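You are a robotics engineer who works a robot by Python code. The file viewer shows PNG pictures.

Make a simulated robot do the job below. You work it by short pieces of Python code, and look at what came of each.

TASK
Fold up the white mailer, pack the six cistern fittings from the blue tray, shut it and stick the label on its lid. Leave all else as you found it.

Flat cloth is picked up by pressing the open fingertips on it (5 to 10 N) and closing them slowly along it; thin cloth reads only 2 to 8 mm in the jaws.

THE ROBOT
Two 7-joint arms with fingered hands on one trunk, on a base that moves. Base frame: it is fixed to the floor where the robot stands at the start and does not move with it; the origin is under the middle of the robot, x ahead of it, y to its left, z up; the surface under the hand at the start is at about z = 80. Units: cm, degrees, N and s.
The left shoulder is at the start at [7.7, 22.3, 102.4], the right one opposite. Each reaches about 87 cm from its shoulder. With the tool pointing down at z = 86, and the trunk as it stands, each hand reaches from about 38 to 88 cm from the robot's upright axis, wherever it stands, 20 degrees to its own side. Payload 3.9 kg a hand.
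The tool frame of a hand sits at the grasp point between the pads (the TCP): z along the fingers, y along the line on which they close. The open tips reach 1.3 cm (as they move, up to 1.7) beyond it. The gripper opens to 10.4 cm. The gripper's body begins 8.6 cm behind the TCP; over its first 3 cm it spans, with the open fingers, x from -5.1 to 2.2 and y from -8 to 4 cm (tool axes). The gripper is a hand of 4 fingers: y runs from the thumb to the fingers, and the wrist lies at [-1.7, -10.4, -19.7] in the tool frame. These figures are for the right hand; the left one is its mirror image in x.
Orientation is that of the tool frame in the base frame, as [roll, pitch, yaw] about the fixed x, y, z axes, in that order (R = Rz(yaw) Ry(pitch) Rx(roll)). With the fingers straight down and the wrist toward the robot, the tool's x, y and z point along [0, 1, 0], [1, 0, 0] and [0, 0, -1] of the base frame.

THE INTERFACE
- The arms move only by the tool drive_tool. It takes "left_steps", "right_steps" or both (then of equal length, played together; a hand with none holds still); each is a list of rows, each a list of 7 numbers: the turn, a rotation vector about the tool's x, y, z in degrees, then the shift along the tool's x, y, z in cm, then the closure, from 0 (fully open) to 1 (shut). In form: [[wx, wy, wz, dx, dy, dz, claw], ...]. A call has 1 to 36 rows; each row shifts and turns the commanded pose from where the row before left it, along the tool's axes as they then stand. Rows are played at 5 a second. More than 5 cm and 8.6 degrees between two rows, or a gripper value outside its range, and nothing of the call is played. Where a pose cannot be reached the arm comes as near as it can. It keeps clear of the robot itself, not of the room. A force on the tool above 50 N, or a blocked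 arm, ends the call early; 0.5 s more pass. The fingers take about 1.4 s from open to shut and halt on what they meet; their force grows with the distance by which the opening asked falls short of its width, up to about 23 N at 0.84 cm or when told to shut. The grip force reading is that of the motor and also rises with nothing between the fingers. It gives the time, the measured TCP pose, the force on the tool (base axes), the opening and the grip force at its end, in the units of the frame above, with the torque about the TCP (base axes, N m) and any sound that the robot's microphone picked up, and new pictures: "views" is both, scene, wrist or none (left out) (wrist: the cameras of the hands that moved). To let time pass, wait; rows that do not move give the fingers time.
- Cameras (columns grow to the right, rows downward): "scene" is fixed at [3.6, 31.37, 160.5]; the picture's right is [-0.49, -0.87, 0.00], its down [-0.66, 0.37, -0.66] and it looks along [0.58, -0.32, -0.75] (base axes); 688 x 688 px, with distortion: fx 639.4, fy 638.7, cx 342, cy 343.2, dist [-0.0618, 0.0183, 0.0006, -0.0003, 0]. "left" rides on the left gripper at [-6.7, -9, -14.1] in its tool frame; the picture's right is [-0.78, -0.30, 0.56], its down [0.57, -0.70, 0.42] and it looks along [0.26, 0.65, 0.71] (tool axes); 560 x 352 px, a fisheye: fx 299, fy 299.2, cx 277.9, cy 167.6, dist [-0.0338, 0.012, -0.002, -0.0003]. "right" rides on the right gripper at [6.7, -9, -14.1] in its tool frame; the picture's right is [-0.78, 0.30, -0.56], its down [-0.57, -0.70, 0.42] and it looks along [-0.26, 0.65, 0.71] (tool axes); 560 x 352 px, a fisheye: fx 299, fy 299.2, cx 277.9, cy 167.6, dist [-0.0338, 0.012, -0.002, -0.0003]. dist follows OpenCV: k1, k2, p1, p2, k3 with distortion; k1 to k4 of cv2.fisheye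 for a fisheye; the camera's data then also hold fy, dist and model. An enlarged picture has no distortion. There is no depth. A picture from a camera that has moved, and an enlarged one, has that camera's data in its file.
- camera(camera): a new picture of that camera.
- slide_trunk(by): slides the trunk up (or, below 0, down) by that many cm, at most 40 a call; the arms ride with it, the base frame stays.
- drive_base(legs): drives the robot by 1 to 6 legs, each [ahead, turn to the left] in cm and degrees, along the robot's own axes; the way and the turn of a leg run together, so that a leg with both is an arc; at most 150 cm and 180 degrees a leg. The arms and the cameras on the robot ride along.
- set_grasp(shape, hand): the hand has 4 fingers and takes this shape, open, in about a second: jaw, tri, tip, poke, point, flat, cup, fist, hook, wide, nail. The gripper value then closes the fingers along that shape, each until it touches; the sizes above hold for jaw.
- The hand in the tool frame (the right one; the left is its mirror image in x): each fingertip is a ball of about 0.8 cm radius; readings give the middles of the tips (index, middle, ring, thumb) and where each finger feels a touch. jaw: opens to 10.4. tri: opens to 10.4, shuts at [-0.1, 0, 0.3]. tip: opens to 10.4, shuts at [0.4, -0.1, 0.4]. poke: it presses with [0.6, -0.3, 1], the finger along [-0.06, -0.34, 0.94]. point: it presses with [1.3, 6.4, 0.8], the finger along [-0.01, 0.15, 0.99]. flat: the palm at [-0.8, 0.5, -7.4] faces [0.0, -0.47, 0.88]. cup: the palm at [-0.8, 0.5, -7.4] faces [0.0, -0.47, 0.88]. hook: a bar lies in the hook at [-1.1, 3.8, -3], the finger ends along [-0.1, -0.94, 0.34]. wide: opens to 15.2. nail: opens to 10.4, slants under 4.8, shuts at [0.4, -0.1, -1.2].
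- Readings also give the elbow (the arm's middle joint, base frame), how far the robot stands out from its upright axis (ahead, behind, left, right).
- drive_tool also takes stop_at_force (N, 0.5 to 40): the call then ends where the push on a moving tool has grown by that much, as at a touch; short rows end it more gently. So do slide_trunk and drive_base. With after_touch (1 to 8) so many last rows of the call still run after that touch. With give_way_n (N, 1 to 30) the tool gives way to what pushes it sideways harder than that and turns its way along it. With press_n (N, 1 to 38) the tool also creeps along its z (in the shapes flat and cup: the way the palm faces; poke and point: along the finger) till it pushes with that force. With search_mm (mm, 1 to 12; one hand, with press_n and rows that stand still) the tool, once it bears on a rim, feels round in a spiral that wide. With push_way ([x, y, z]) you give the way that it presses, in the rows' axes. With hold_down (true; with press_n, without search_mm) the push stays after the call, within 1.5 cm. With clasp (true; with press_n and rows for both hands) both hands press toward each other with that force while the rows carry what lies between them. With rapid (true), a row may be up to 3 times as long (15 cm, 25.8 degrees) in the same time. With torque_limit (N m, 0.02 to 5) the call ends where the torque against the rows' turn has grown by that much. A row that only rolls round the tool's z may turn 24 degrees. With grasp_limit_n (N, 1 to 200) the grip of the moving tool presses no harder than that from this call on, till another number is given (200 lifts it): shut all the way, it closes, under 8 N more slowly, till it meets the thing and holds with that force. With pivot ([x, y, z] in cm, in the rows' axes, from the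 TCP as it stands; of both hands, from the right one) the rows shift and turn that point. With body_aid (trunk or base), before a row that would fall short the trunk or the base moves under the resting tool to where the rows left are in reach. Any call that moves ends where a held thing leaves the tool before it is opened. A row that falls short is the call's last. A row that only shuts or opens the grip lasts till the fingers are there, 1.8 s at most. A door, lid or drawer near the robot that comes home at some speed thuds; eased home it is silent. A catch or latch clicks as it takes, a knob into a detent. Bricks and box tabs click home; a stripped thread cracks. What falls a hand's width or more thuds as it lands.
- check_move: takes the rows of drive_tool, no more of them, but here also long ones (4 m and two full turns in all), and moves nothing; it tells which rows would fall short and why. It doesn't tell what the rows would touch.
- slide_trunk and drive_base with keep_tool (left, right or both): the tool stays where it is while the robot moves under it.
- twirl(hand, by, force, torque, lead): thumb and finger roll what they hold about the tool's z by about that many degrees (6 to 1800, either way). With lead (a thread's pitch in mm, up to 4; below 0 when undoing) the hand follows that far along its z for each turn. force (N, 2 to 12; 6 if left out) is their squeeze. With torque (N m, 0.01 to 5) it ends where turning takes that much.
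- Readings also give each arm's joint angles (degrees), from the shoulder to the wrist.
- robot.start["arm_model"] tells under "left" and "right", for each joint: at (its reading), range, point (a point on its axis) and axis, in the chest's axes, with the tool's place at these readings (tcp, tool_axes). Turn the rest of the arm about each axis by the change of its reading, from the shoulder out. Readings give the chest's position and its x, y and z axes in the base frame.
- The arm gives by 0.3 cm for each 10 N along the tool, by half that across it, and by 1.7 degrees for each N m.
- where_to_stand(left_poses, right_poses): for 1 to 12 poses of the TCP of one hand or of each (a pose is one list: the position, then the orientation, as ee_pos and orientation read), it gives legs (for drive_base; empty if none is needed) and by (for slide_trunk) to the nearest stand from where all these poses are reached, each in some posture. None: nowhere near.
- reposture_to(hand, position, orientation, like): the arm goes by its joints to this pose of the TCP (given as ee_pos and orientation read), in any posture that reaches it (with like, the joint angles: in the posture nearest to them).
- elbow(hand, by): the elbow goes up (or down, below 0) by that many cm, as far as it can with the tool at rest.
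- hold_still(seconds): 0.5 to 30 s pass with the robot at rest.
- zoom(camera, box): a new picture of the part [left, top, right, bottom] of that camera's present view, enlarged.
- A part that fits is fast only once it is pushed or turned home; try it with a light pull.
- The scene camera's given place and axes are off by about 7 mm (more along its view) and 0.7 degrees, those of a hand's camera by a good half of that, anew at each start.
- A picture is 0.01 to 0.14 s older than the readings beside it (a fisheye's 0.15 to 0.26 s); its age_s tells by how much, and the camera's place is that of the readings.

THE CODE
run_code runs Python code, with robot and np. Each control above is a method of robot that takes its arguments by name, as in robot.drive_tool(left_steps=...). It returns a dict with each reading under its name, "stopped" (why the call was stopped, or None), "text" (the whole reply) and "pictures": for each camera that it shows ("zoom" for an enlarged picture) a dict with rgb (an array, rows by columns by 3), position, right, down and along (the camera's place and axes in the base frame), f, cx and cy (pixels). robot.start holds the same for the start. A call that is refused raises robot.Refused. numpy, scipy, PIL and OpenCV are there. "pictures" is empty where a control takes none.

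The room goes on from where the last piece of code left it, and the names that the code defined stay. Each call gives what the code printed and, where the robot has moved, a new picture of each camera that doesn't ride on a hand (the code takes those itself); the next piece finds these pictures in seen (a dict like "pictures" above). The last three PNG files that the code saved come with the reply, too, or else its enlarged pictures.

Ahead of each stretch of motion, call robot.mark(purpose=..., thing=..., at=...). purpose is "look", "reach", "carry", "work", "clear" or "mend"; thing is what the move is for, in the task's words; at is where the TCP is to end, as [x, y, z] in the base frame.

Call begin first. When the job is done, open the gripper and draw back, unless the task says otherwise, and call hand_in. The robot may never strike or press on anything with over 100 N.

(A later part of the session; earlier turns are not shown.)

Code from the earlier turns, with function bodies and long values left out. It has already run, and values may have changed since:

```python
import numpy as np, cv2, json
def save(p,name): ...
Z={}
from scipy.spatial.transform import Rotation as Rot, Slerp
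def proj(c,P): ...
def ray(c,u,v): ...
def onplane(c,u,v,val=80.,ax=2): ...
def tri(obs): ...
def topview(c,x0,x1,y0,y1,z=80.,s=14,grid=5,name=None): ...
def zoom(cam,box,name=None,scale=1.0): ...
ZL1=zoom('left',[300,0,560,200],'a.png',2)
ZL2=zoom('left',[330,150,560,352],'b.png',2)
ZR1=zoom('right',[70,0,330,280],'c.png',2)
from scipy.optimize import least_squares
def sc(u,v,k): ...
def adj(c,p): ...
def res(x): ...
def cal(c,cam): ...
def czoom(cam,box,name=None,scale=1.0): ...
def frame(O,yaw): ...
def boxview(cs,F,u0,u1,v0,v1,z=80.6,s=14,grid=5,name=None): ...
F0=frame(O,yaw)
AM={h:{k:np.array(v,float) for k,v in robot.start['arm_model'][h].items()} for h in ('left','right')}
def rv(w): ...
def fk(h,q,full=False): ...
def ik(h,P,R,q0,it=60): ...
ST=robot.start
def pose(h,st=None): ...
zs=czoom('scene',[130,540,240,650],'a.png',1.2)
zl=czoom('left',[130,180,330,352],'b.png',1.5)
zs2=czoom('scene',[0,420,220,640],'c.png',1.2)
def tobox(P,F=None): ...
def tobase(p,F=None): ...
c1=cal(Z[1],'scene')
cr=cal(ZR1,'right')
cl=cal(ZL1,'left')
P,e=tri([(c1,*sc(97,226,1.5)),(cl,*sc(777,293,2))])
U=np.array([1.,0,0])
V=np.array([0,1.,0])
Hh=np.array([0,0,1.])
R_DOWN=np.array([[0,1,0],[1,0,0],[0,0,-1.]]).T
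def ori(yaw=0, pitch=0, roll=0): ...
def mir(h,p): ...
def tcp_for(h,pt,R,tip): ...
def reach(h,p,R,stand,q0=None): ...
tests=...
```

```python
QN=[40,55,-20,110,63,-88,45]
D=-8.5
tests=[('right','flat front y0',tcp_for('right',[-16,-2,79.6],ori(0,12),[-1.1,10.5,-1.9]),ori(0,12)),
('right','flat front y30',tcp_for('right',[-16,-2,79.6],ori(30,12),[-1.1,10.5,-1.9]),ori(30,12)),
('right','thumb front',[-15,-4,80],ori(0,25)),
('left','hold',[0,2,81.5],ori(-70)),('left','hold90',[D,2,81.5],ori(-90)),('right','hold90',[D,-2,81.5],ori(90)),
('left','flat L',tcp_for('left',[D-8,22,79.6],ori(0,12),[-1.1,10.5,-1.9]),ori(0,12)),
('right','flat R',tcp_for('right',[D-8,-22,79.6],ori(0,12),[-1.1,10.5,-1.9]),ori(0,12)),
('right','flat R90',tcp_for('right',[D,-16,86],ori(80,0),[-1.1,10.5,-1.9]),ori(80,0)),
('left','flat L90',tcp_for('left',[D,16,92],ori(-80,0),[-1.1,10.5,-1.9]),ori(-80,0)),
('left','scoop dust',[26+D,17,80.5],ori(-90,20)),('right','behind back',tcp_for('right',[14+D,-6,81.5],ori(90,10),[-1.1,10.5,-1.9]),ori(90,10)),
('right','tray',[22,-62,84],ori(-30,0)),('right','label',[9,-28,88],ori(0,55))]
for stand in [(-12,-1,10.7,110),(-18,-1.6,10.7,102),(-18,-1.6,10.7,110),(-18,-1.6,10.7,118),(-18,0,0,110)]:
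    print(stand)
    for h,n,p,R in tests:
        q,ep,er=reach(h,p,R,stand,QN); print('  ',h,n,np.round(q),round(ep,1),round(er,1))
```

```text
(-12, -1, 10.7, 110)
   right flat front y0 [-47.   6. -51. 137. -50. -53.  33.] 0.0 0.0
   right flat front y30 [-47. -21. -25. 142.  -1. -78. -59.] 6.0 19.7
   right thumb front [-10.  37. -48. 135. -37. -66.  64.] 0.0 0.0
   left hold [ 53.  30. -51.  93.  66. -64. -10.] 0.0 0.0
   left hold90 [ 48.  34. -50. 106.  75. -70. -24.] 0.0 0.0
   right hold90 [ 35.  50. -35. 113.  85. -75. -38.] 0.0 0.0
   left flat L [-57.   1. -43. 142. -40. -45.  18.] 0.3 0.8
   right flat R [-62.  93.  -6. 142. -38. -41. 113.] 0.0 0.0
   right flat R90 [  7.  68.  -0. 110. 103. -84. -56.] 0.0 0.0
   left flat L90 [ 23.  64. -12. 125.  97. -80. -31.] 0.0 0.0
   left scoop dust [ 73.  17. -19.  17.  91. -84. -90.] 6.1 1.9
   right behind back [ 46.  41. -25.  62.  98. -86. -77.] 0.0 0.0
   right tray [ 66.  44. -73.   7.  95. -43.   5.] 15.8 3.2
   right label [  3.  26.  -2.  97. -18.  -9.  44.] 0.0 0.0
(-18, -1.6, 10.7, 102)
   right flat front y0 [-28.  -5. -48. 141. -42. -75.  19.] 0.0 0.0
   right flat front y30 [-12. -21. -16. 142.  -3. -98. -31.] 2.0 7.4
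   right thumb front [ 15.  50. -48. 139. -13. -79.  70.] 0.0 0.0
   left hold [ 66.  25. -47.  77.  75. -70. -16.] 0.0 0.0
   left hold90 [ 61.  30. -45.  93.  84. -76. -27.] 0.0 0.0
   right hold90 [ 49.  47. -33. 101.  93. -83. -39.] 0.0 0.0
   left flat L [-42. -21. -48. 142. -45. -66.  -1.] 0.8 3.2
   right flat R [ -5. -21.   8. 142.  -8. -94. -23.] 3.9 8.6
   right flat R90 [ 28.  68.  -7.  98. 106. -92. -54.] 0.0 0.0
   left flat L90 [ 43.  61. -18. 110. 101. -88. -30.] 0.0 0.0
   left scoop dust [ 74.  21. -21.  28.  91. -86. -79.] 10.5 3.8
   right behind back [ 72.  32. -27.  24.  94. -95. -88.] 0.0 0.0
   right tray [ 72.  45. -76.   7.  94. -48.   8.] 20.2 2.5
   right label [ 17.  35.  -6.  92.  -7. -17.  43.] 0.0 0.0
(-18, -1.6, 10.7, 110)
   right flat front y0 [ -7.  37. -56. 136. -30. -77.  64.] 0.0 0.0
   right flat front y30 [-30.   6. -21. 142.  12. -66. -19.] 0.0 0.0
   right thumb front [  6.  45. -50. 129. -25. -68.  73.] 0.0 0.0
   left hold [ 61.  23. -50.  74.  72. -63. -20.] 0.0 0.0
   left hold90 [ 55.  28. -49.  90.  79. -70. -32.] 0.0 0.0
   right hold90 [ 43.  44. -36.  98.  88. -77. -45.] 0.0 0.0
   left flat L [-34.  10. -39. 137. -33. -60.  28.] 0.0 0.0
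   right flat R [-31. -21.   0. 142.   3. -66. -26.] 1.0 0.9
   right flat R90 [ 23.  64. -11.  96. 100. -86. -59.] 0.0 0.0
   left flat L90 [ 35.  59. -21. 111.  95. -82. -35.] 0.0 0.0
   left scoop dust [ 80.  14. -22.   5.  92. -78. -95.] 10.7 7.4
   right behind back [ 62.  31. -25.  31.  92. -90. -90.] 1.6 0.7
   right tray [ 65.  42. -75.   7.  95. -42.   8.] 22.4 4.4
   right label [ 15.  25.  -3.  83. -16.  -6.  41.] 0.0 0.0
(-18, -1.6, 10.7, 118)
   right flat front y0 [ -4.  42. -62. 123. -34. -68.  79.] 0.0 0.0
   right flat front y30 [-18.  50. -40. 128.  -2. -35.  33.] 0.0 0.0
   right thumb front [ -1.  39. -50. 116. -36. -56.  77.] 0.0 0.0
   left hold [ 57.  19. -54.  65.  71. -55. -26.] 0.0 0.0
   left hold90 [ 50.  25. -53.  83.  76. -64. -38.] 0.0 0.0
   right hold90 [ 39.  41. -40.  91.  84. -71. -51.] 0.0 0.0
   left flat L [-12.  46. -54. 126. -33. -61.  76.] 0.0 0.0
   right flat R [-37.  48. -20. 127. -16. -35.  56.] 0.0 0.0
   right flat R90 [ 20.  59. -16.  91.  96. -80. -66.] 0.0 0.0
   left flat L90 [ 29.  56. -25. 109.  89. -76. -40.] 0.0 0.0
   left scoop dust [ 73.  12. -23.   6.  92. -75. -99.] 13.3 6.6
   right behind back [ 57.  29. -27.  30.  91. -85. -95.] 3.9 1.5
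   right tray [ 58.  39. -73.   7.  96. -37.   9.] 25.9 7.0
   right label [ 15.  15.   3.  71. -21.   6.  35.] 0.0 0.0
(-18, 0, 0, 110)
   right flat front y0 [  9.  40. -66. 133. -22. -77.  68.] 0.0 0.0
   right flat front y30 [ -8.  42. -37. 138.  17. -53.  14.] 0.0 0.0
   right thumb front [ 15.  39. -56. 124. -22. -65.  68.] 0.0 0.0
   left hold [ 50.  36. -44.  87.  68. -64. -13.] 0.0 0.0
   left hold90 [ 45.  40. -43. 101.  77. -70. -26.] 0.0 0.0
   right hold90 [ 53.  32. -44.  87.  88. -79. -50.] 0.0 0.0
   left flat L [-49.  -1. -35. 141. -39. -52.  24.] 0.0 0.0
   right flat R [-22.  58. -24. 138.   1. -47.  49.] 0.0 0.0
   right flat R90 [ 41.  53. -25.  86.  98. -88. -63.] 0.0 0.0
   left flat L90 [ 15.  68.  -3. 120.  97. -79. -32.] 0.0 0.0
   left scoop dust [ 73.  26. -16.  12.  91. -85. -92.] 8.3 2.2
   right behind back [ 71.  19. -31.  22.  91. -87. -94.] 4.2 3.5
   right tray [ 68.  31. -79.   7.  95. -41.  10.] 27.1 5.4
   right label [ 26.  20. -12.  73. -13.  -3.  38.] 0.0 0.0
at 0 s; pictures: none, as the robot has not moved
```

```python
from scipy.interpolate import PchipInterpolator, CubicHermiteSpline
Pr,Rr=pose('right')
def totool(P,h='right',st=None):
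    p,R=pose(h,st); return (np.asarray(P)-p)@R
za=czoom('right',[220,285,290,352]); zb=czoom('right',[270,90,370,190])
for n,a,b in [('thumb IP',(597,578),(za,431,98)),('index DIP',(275,313),(zb,194,370)),('index PIP',(306,257),(zb,353,271))]:
    P,e=tri([(c1,*sc(*a,1.5)),(b[0],*sc(b[1],b[2],1.5))]); print(n,np.round(totool(P),2),np.round(e,2))
P,e=tri([(c1,*sc(573,450,1.5)),(cr,*sc(955,965,2))]); print('thumb MCP',np.round(totool(P),2),np.round(e,2))
P,e=tri([(c1,*sc(668,668,1.5)),(za,*sc(325,545,1.5))]); print('thumb nail',np.round(totool(P),2),np.round(e,2))
CLAW={'left':0.,'right':0.}
def upd(r,quiet=False):
    global ST
    ST={**ST,**{k:v for k,v in r.items() if k not in('pictures',)}}
    if not quiet: show(r)
    return r
def bpose(h,F=None):
    F=F or FB; p,R=pose(h); return tobox(p,F),F[1].T@R
def tips(h,F=None):
    p,R=bpose(h,F); return p+np.array(ST[h+'_fingertips'])@R.T
def show(r):
    print('t',r.get('time_s'),'stopped:',r.get('stopped'))
    for h in ('left','right'):
        p,R=bpose(h); print(' ',h,ST[h+'_shape'],'tcp',np.round(p,2),'F',np.round(np.array(ST[h+'_force'])@FB[1],1),'w',ST[h+'_grip_width'],'gf',ST[h+'_finger_force'],'q',np.round(ST[h+'_joint angles']).astype(int))
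    known=set(robot.start.keys())
    for k,v in r.items():
        if k not in known: print('  *',k,v)
FB=F0
def sample(h,wps,F=None,start=None):
    # wps: (p,R,claw,rows) in the box frame; returns poses, one a row
    p0,R0=start if start is not None else bpose(h,F)
    ts=[0];Ps=[p0];Rs=[R0];Cs=[CLAW[h]]
    for w in wps:
        p,R,c,n=w
        p=Ps[-1] if p is None else np.asarray(p,float); R=Rs[-1] if R is None else R; c=Cs[-1] if c is None else c
        if n is None:
            n=max(1,int(np.ceil(max(np.linalg.norm(p-Ps[-1])/2.9,np.degrees(Rot.from_matrix(R@Rs[-1].T).magnitude())/5.4))))
        ts.append(ts[-1]+n);Ps.append(p);Rs.append(R);Cs.append(c)
    Rm=Rs[len(Rs)//2]
    X=np.array([np.r_[p,Rot.from_matrix(R@Rm.T).as_rotvec(),c] for p,R,c in zip(Ps,Rs,Cs)])
    d=PchipInterpolator(ts,X).derivative()(ts)
    d[0]=0.4*(X[1]-X[0])/ts[1] if ts[1]>2 else (X[1]-X[0])/ts[1]
    d[-1]=0.3*(X[-1]-X[-2])/(ts[-1]-ts[-2]) if ts[-1]-ts[-2]>2 else (X[-1]-X[-2])/(ts[-1]-ts[-2])
    Y=CubicHermiteSpline(ts,X,d)(np.arange(1,ts[-1]+1))
    return [(y[:3],rv(y[3:6])@Rm,float(np.clip(y[6],0,1))) for y in Y]
def rows_of(h,poses,F=None,start=None):
    p,R=start if start is not None else bpose(h,F); out=[]
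    for P,Q,c in poses:
        w=np.degrees(Rot.from_matrix(R.T@Q).as_rotvec()); d=R.T@(P-p)
        out.append([round(float(x),4) for x in np.r_[w,d,c]]); p,R=P,Q
    return out
def rows_for(left,right,F=None):
    a={}
    for h,w in (('left',left),('right',right)):
        if w is not None: a[h]=rows_of(h,w if len(w[0])==3 else sample(h,w,F),F)
    n=max(len(v) for v in a.values())
    for h in a: a[h]+= [[0,0,0,0,0,0,a[h][-1][6]]]*(n-len(a[h]))
    return a,n
def check(left=None,right=None,F=None):
    a,n=rows_for(left,right,F)
    for h in a:
        A=np.array(a[h]); print(h,n,'rows; max step',np.linalg.norm(A[:,3:6],axis=1).max().round(2),'max turn',np.linalg.norm(A[:,:3],axis=1).max().round(2))
    r=robot.check_move(**{h+'_steps':v[:36] for h,v in a.items()}); print(r['text'])
LOG=[]
def go(left=None,right=None,F=None,quiet=False,**kw):
    a,n=rows_for(left,right,F)
    for h in a:
        A=np.array(a[h]); assert np.linalg.norm(A[:,3:6],axis=1).max()<=5 and np.linalg.norm(A[:,:3],axis=1).max()<=8.6,(h,np.linalg.norm(A[:,3:6],axis=1).max(),np.linalg.norm(A[:,:3],axis=1).max())
    for i in range(0,n,36):
        r=robot.drive_tool(**{h+'_steps':v[i:i+36] for h,v in a.items()},**kw); LOG.append(r)
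        for h in a: CLAW[h]=a[h][i:i+36][-1][6]
        upd(r,quiet or (i+36<n and not r['stopped']))
        if r['stopped']: break
    return r
def mark(purpose,thing,p,F=None): robot.mark(purpose=purpose,thing=thing,at=[round(float(x),1) for x in tobase(p,F or FB)])
def rpy(R,F=None): return Rot.from_matrix((F or FB)[1]@R).as_euler('xyz',degrees=True).round(2).tolist()
```

```text
thumb IP [ 0.92 -5.22 -2.2 ] [0.09 0.09]
index DIP [ 2.16  4.99 -2.09] [0. 0.]
index PIP [ 2.25  4.01 -4.51] [0.03 0.03]
thumb MCP [ 1.37 -4.26 -5.32] [0.09 0.09]
thumb nail [-0.31 -6.62 -0.12] [0.05 0.05]
at 0 s; pictures: 033_zoom.png, 034_zoom.png
```

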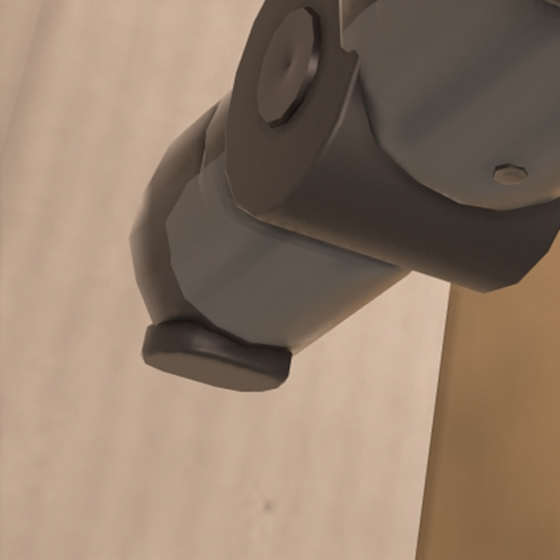

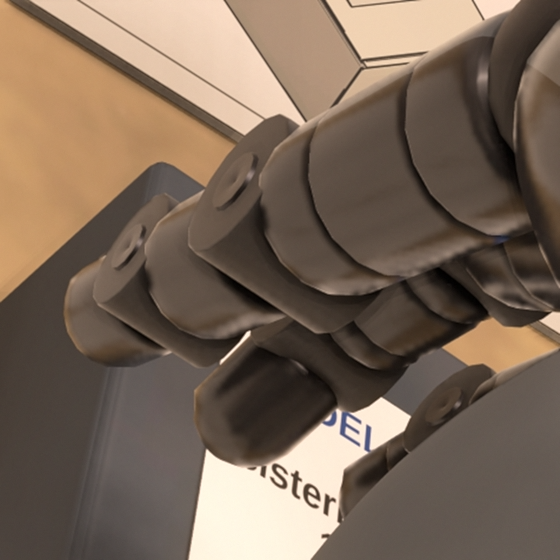

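```python
mark('reach','white mailer',[-8,-8,103])
upd(robot.slide_trunk(by=10))
r=upd(robot.drive_base(legs=[[-15,10.7]]))
print(r['text'])
```

```text
t 1.8 stopped: None
  left jaw tcp [  9.81  28.   103.66] F [ 0.5  0.4 -1.4] w 10.38 gf 0.0 q [  20   59    6  130   57 -100   36]
  right jaw tcp [  6.35 -19.54 103.12] F [-0.2 -0.2 -0.1] w 10.34 gf 0.0 q [  61   65  -34  106 -117   88 -135]
t 3.7 stopped: None
  left jaw tcp [ -9.85  39.33 103.73] F [ 0.5  0.1 -0.4] w 10.38 gf 0.2 q [  20   59    6  130   57 -100   36]
  right jaw tcp [ -4.39  -8.14 103.17] F [0.2 0.2 0. ] w 10.34 gf 0.2 q [  61   65  -34  106 -117   88 -135]
time_s: 3.7
left_ee_pos: [30.09, 39.56, 103.73]
left_orientation: [-179.8, 0.1, 100.6]
left_force: [0.5, 0.2, -0.4]
left_torque: [0.0, -0.02, -0.03]
left_grip_width: 10.38
left_finger_force: 0.2
left_shape: jaw
left_fingertips: [[-1.13, 5.97, 0.37], [1.12, 6.01, 0.48], [3.54, 6.08, -0.06], [-0.01, -6.03, 0.05]]
left_joint angles: [20.5, 59.3, 6.4, 130.2, 56.9, -100.5, 36.1]
left_elbow: [-5.71, 47.72, 99.99]
right_ee_pos: [44.28, -6.07, 103.17]
right_orientation: [-179.9, 0.0, 100.6]
right_force: [0.2, 0.2, 0.0]
right_torque: [-0.04, -0.03, -0.03]
right_grip_width: 10.34
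right_finger_force: 0.2
right_shape: jaw
right_fingertips: [[1.22, 5.98, 0.29], [-1.16, 5.98, 0.36], [-3.62, 6.03, -0.01], [-0.01, -5.99, 0.16]]
right_joint angles: [60.8, 64.9, -33.8, 105.6, -116.9, 88.4, -134.8]
right_elbow: [20.76, -39.39, 112.04]
trunk travel left (down, up): [-57.6, 36.4]
robot x, y, heading: [-14.59, -1.35, 10.6]
stands out: [64.8, 24.2, 54.7, 51.5]
chest position: [-14.5, -1.36, 112.33]
chest axes: [[0.983, 0.1839, -0.001], [-0.1839, 0.983, 0.0002], [0.001, 0.0, 1.0]]
at 4 s; pictures: scene
```

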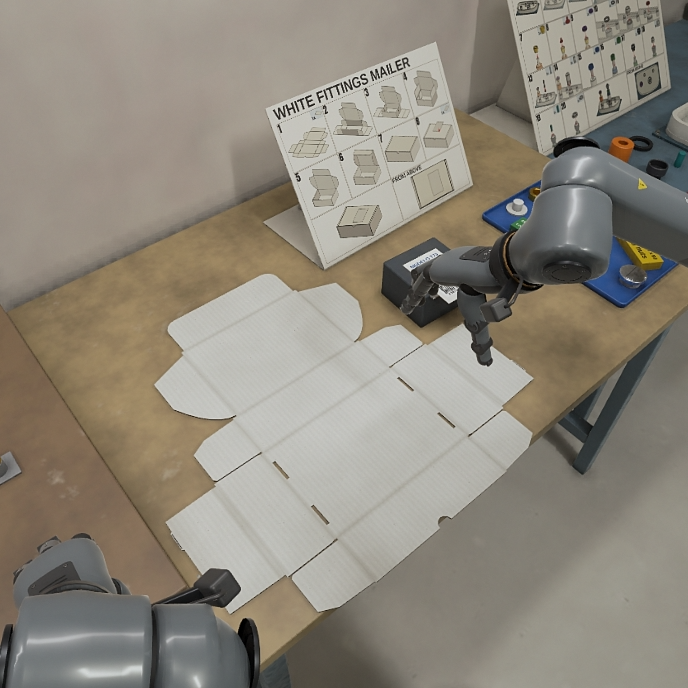

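```python
def stand():
    c=ST['chest position']; a=ST['chest axes'][0]; return (c[0],c[1],np.degrees(np.arctan2(a[1],a[0])),c[2])
p=np.array([-15,-7,94.]); R=ori(15,20)
q,ep,er=reach('right',p,R,stand(),QN); print(q,ep,er)
mark('reach','white mailer front wall',p)
r=upd(robot.reposture_to(hand='right',position=tobase(p).tolist(),orientation=rpy(R),like=q.round(1).tolist()))
r=upd(robot.set_grasp(shape='nail',hand='right')); print(ST['right_fingertips'])
```

```text
[ -5.13006107 -21.         -17.56873284 142.         -23.63288262
 -88.23063897 -30.87073965] 5.696696328033067 19.11275466330341
t 5.4 stopped: None
  left jaw tcp [ -9.83  39.28 103.79] F [0.2 0.3 0.8] w 10.38 gf 0.0 q [  21   59    6  130   57 -101   36]
  right jaw tcp [-14.99  -7.09  94.  ] F [-0.5  0.6  0.1] w 10.39 gf 0.0 q [  28   90  -25  142 -135   53 -118]
t 6.3 stopped: None
  left jaw tcp [ -9.86  39.26 103.8 ] F [-0.1 -0.8  0.6] w 10.38 gf 0.1 q [  21   59    6  130   57 -101   36]
  right nail tcp [-14.95  -7.03  94.14] F [0.7 0.1 0.2] w 9.83 gf 0.1 q [  28   90  -25  142 -135   53 -119]
[[1.17, 5.76, 0.2], [-1.18, -0.45, -4.14], [-3.01, -0.64, -5.17], [-0.01, -5.99, 0.16]]
at 6 s; pictures: scene
```

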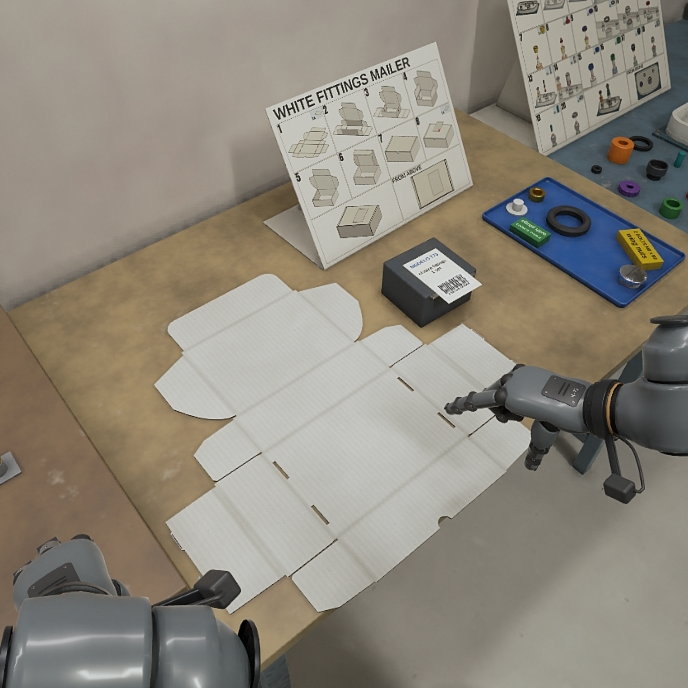

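```python
TRAY=czoom('scene',[478,140,688,350],'a.png',1.5)
DISP=czoom('scene',[375,225,490,340],'b.png',1.5)
hz=czoom('scene',[435,345,565,475],'c.png',1.5)
def ik2(h,P,R,q0,wq=0.0,qref=None):
    m=AM[h]; lo,hi=m['range'][:,0]+1,m['range'][:,1]-1; mid=(lo+hi)/2; hw=(hi-lo)/2
    def f(q):
        p,r=fk(h,q); o=[(P-p)*3,np.degrees(Rot.from_matrix(R@r.T).as_rotvec()),((q-mid)/hw)**4*0.3]
        if qref is not None: o.append((q-qref)*wq)
        return np.concatenate(o)
    s_=least_squares(f,np.clip(q0,lo+.1,hi-.1),bounds=(lo,hi),x_scale=30,max_nfev=60); q=s_.x; p,r=fk(h,q)
    return q,np.linalg.norm(P-p),np.degrees(Rot.from_matrix(R@r.T).magnitude())
def reach(h,p,R,st=None,q0=None,F=None,**kw):
    F=F or FB; x,y,hd,zc=st or stand(); Rc=rv(Hh*np.radians(hd)); P=Rc.T@(tobase(p,F)-[x,y,zc]); Rr=Rc.T@F[1]@R
    return ik2(h,P,Rr,np.array(q0 if q0 is not None else ST[h+'_joint angles'],float),**kw)
for p,R in [([-15,-7,94.],ori(15,20)),([-15,-7,94.],ori(0,10)),([-15,-7,80.],ori(0,10)),([-15,-7,80.],ori(0,20)),([-5,-7,86.],ori(0,20)),([-5,-7,86.],ori(0,0))]:
    for q0 in (QN,ST['right_joint angles']):
        q,ep,er=reach('right',p,R,None,q0); print(p,np.round(q),round(ep,2),round(er,2))
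```

```text
[-15, -7, 94.0] [ -3. -22. -19. 143. -15. -89. -17.] 0.72 1.7
[-15, -7, 94.0] [  20.   84.  -16.  141. -135.   57. -124.] 0.0 0.0
[-15, -7, 94.0] [   6.   -4.  -24.  140.  -20. -101.   13.] 0.0 0.0
[-15, -7, 94.0] [  87.   88.  -80.  138. -126.   67.  -98.] 0.0 0.0
[-15, -7, 80.0] [  3.  46. -44. 135.  -7. -75.  62.] 0.0 0.0
[-15, -7, 80.0] [  61.   75.  -78.  133. -155.   67.  -90.] 0.0 0.0
[-15, -7, 80.0] [ -0.  51. -48. 133. -22. -66.  72.] 0.0 0.0
[-15, -7, 80.0] [ 113.   44. -136.  134. -163.   71.  -35.] 0.0 0.01
[-5, -7, 86.0] [ 14.  41. -38. 125.  -5. -71.  58.] 0.0 0.0
[-5, -7, 86.0] [  67.   73.  -76.  123. -155.   62.  -93.] 0.0 0.0
[-5, -7, 86.0] [ 37.  56. -48. 122.  31. -80.  66.] 0.0 0.0
[-5, -7, 86.0] [  55.   66.  -54.  109. -129.   69. -123.] 0.0 0.0
at 6 s; pictures: a.png, b.png, c.png
```

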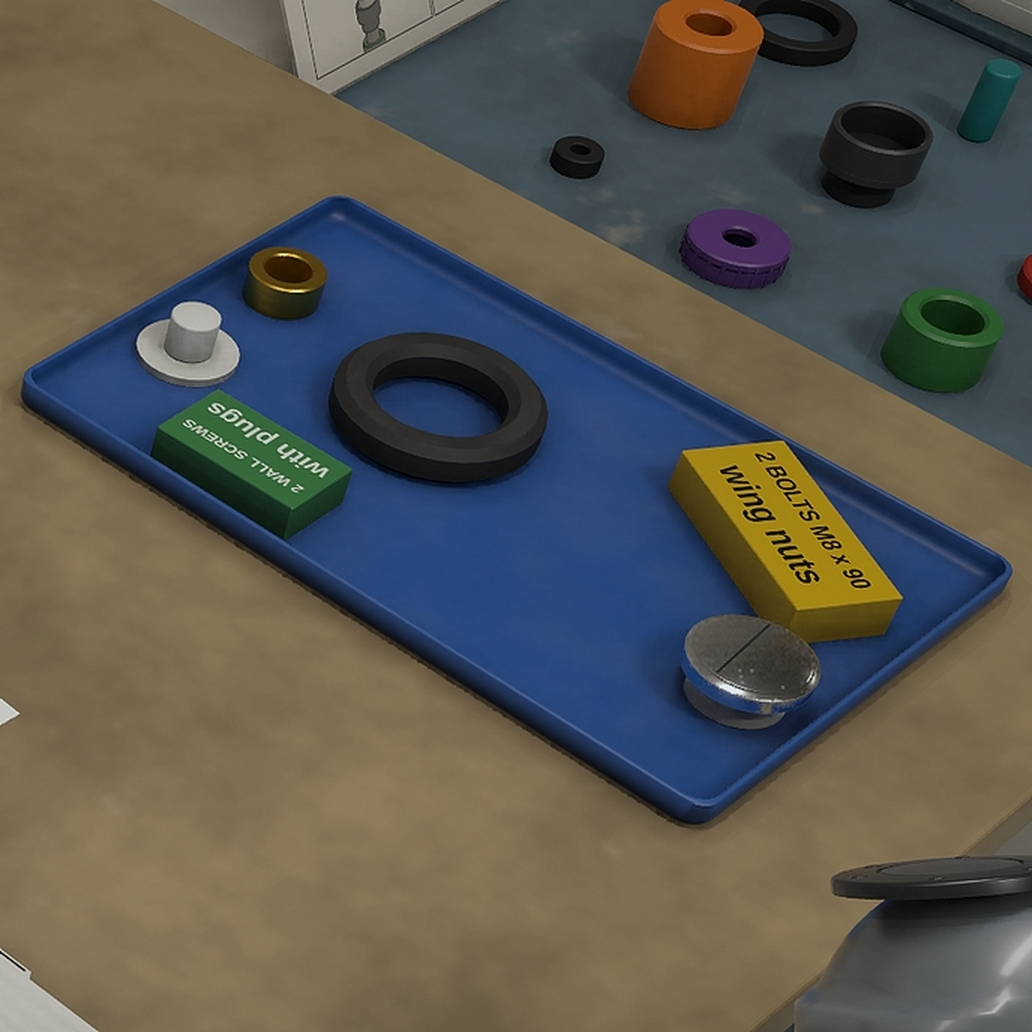

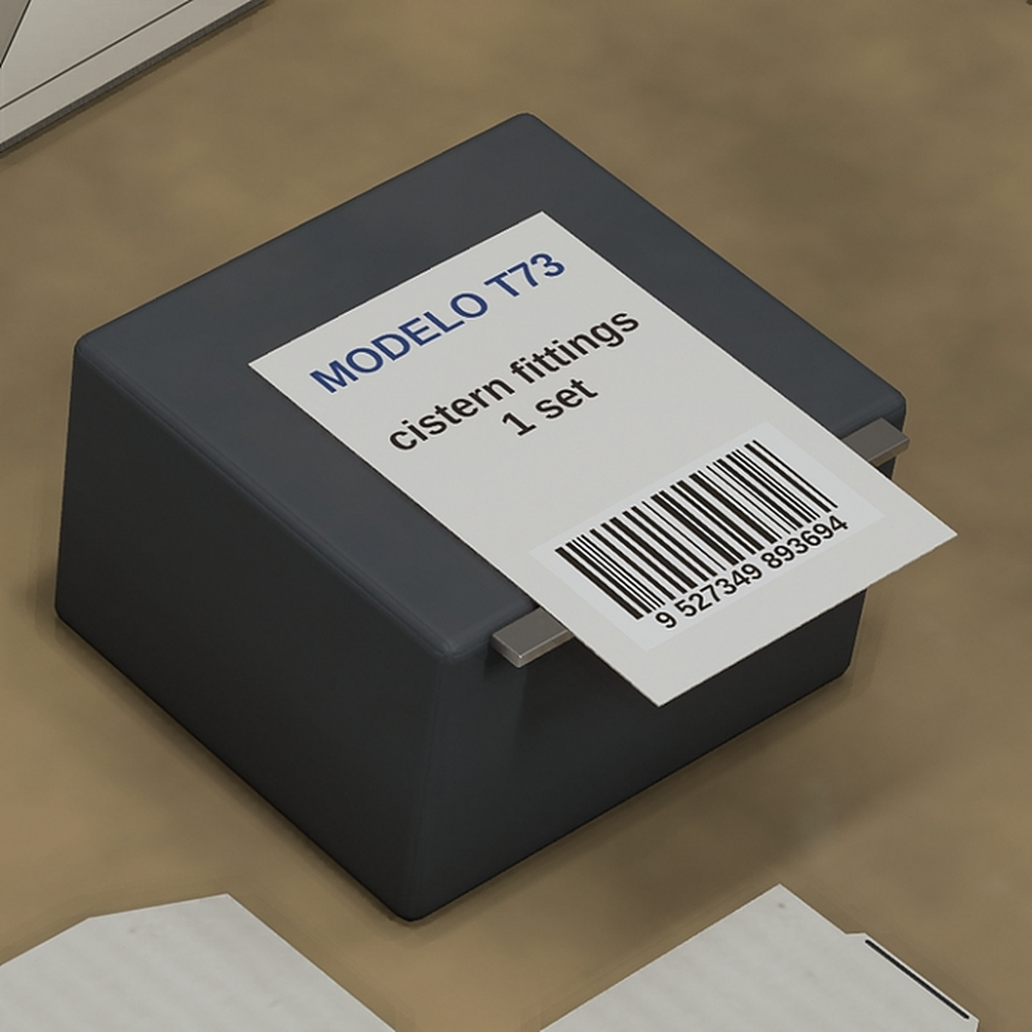

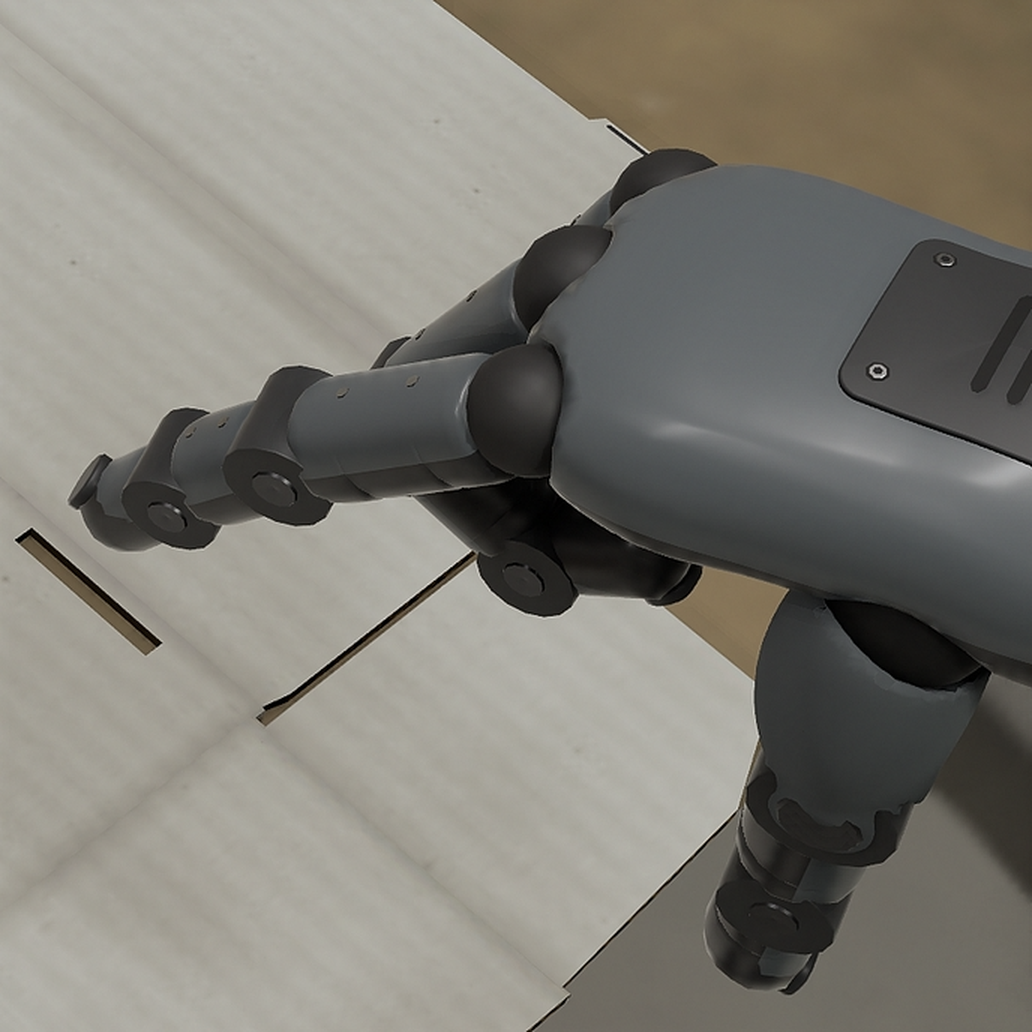

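```python
Lw=[([-2,20,98],ori(-50,2),0,10),([1,4.5,83.5],ori(-90,2),0,10)]
Rw=[([-17.5,-7,84],ori(0,15),0.62,20)]
check(Lw,Rw)
mark('reach','white mailer base and front wall',[1,4.5,81.7])
r=go(Lw,Rw)
print(ST['right_fingertips'])
hz=czoom('scene',[410,440,530,560],'a.png',1.5)
hr=czoom('right',[180,100,380,300],'b.png',1.8)
```

```text
left 20 rows; max step 2.65 max turn 6.0
right 20 rows; max step 0.69 max turn 1.05
every row is in reach
left fingertips at the last pose, as now bent (base frame): [[47.1, 1.4, 83.3], [49.3, 1.7, 83.2], [51.7, 2.2, 83.6], [46.0, 13.3, 83.1]]
right fingertips at the last pose, as now bent (base frame): [[36.5, -5.1, 85.1], [29.9, -8.7, 87.7], [29.7, -10.7, 88.6], [25.5, -8.4, 82.2]]
t 10.8 stopped: None
  left jaw tcp [ 0.85  4.56 83.44] F [1.5 0.5 0.9] w 10.38 gf 0.0 q [ 55  20 -38  72  78 -76 -47]
  right nail tcp [-17.53  -7.04  83.85] F [ 0.3  0.7 -0.2] w 4.0 gf 0.0 q [  22   71  -38  143 -162   75 -107]
  * left joints allow a turn about the tool's z of [30.0, -170.0]
  * right joints allow a turn about the tool's z of [340.0, -50.0]
[[1.0, 2.69, -1.22], [-1.12, -0.42, -4.59], [-2.98, -0.67, -5.37], [0.15, -2.88, -1.29]]
at 11 s; pictures: scene, a.png, b.png
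```

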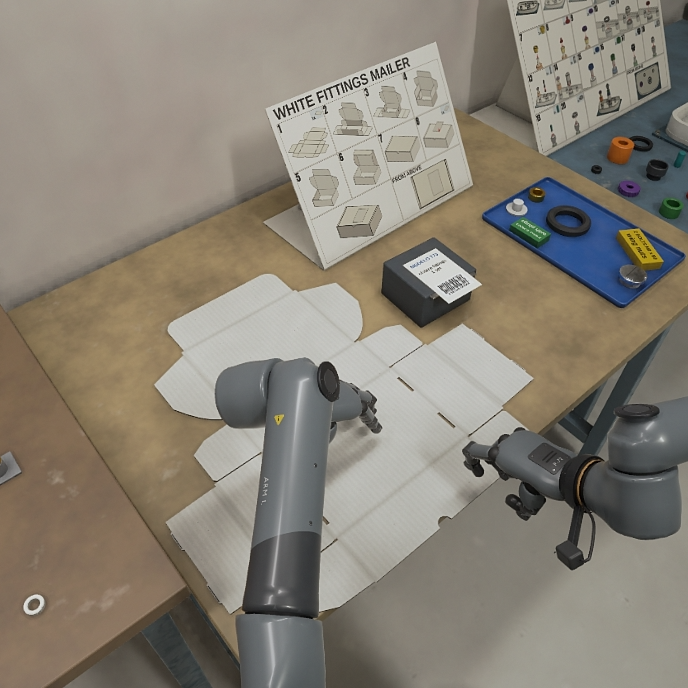

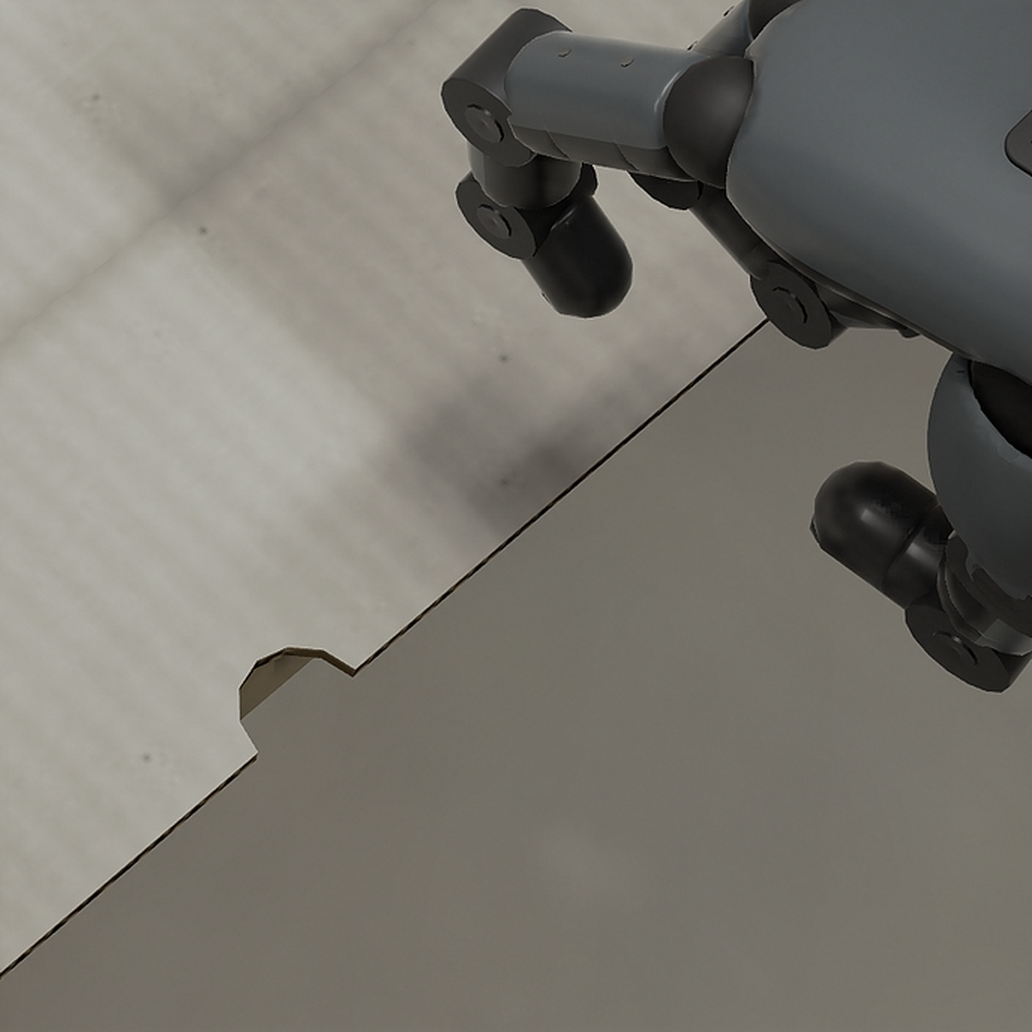

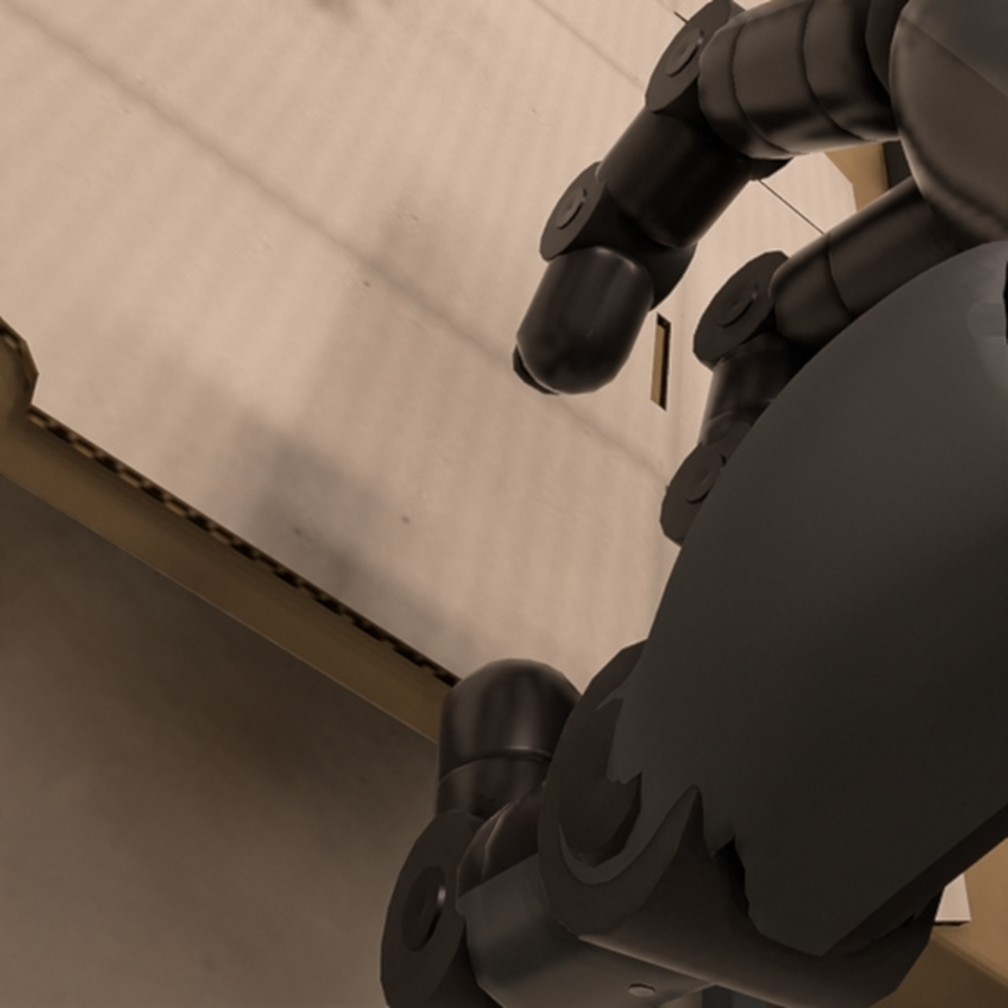

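```python
for n,a,b in [('thumb IP',(958,648),(424,903)),('index DIP',(492,218),(569,207)),('index PIP',(484,124),(683,55)),('mid DIP',(789,301),(703,477)),('idx tip',(583,268),(568,343)),('th tip',(868,512),(510,725))]:
    P,e=tri([(hz,*sc(*a,1.5)),(hr,*sc(*b,1.8))]); print(n,np.round(totool(P),2),np.round(e,2))
mark('work','hold the white mailer down',[1,4.5,81.6])
r=go([([1,4.5,80.9],ori(-90,2),0,7)],None,stop_at_force=4)
print(tips('left')); print(r['text'])
```

```text
thumb IP [ 0.8  -5.06 -2.58] [0.02 0.02]
index DIP [ 1.86  4.11 -2.14] [0.03 0.03]
index PIP [ 2.11  5.18 -4.42] [0.02 0.02]
mid DIP [-0.39  0.34 -3.52] [0.05 0.05]
idx tip [ 0.87  2.68 -1.5 ] [0.04 0.04]
th tip [ 0.17 -2.79 -2.01] [0.07 0.07]
t 12.8 stopped: stopped in row 7 (left hand): the force on the tool changed by as much as was asked; the commanded pose now lies on the row's line, as far along as the tool got
  left jaw tcp [ 1.16  4.43 81.33] F [ 0.5 -0.3  1.2] w 10.42 gf 0.0 q [ 55  19 -39  70  77 -75 -49]
  right nail tcp [-17.55  -7.03  83.85] F [-0.3  0.2 -0.2] w 4.0 gf 0.2 q [  22   71  -38  143 -162   75 -107]
  * left_touch [None, None, None, [-0.05, -6.05, 0.94]]
  * left joints allow a turn about the tool's z of [30.0, -160.0]
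  * stopped in row 7 (left hand) the force on the tool changed by as much as was asked; the commanded pose now lies on the row's line, as far along as the tool got
[[ 2.58431686e-02 -1.54982893e+00  8.11457329e+01]
 [ 2.27602552e+00 -1.59346687e+00  8.10409707e+01]
 [ 4.69507121e+00 -1.64668820e+00  8.15871259e+01]
 [ 1.14702131e+00  1.04542004e+01  8.10906007e+01]]
time_s: 12.8
left_ee_pos: [47.39, 7.31, 81.33]
left_orientation: [178.2, -0.1, 10.7]
left_force: [0.5, -0.2, 1.2]
left_torque: [0.05, -0.01, 0.0]
left_grip_width: 10.42
left_finger_force: 0.0
left_shape: jaw
left_fingertips: [[-1.13, 5.97, 0.37], [1.12, 6.01, 0.48], [3.54, 6.08, -0.06], [-0.01, -6.03, 0.05]]
left_touch: [-, -, -, [-0.05, -6.05, 0.94]]
left_joint angles: [54.6, 19.3, -38.8, 69.6, 77.0, -74.7, -48.7]
left_elbow: [13.56, 30.17, 98.81]
right_ee_pos: [31.14, -7.42, 83.85]
right_orientation: [164.9, -0.1, 100.5]
right_force: [-0.3, 0.1, -0.2]
right_torque: [0.04, 0.01, -0.01]
right_grip_width: 4.0
right_finger_force: 0.2
right_shape: nail
right_fingertips: [[1.0, 2.69, -1.22], [-1.12, -0.42, -4.59], [-2.98, -0.67, -5.37], [0.15, -2.88, -1.29]]
right_joint angles: [21.7, 70.7, -37.7, 142.9, -161.8, 75.3, -107.3]
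right_elbow: [10.55, -45.56, 103.57]
left joints allow a turn about the tool's z of: [30.0, -160.0]
trunk travel left (down, up): [-57.8, 36.2]
robot x, y, heading: [-14.58, -1.35, 10.6]
stands out: [69.0, 24.2, 33.7, 55.2]
chest position: [-14.66, -1.39, 112.52]
chest axes: [[0.9829, 0.1842, 0.0002], [-0.1842, 0.9829, 0.0001], [-0.0002, -0.0002, 1.0]]
stopped in row 7 (left hand): the force on the tool changed by as much as was asked; the commanded pose now lies on the row's line, as far along as the tool got
at 13 s; pictures: scene
```

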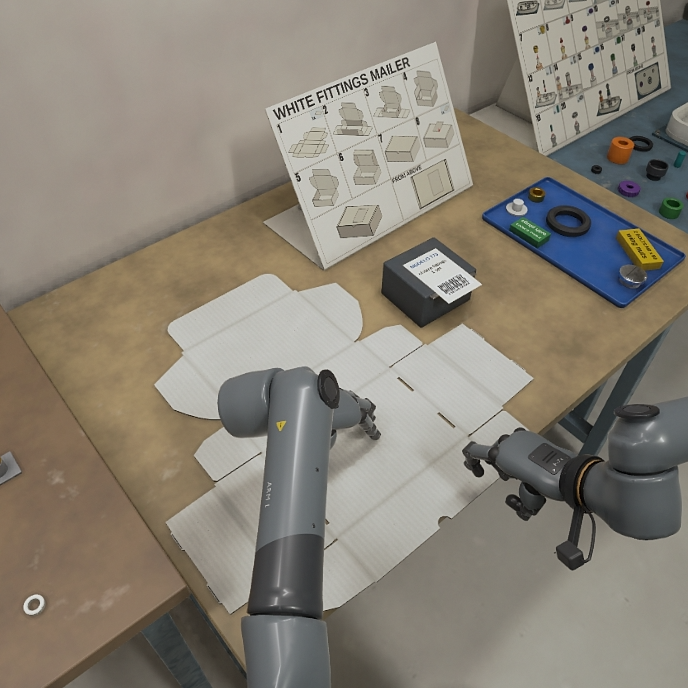

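```python
def still(h,n=2): return [[0,0,0,0,0,0,CLAW[h]]]*n
r=upd(robot.drive_tool(left_steps=still('left',4),press_n=8,hold_down=True))
print(tips('left'))
ZL3=zoom('left',[260,40,520,300],'a.png',2)
ZR3=zoom('right',[40,20,300,280],'b.png',2)
ZS3=zoom('scene',[350,360,530,540],'c.png',1.5)
STc=dict(ST)
```

```text
t 14.1 stopped: None
  left jaw tcp [ 1.02  4.48 81.38] F [-0.1  0.   6.7] w 9.61 gf 0.0 q [ 54  19 -39  70  77 -74 -49]
  right nail tcp [-17.54  -6.97  83.96] F [-0.4 -0.1  0.5] w 4.0 gf 0.1 q [  22   71  -38  143 -162   75 -107]
  * left_mean force [-0.21, -0.26, 5.53]
  * left_still pressing with 8
  * left_touch [None, [0.91, 6.39, 1.22], None, [0.03, -6.06, 0.77]]
  * right_mean force [-0.37, 0.22, 0.0]
  * left joints allow a turn about the tool's z of [30.0, -160.0]
[[-0.11609591 -1.49323706 81.22309687]
 [ 2.13435659 -1.54137138 81.1264189 ]
 [ 4.55138832 -1.59597287 81.68128489]
 [ 1.03684198 10.57718765 81.07653127]]
at 16 s; pictures: scene, a.png, b.png, c.png
```

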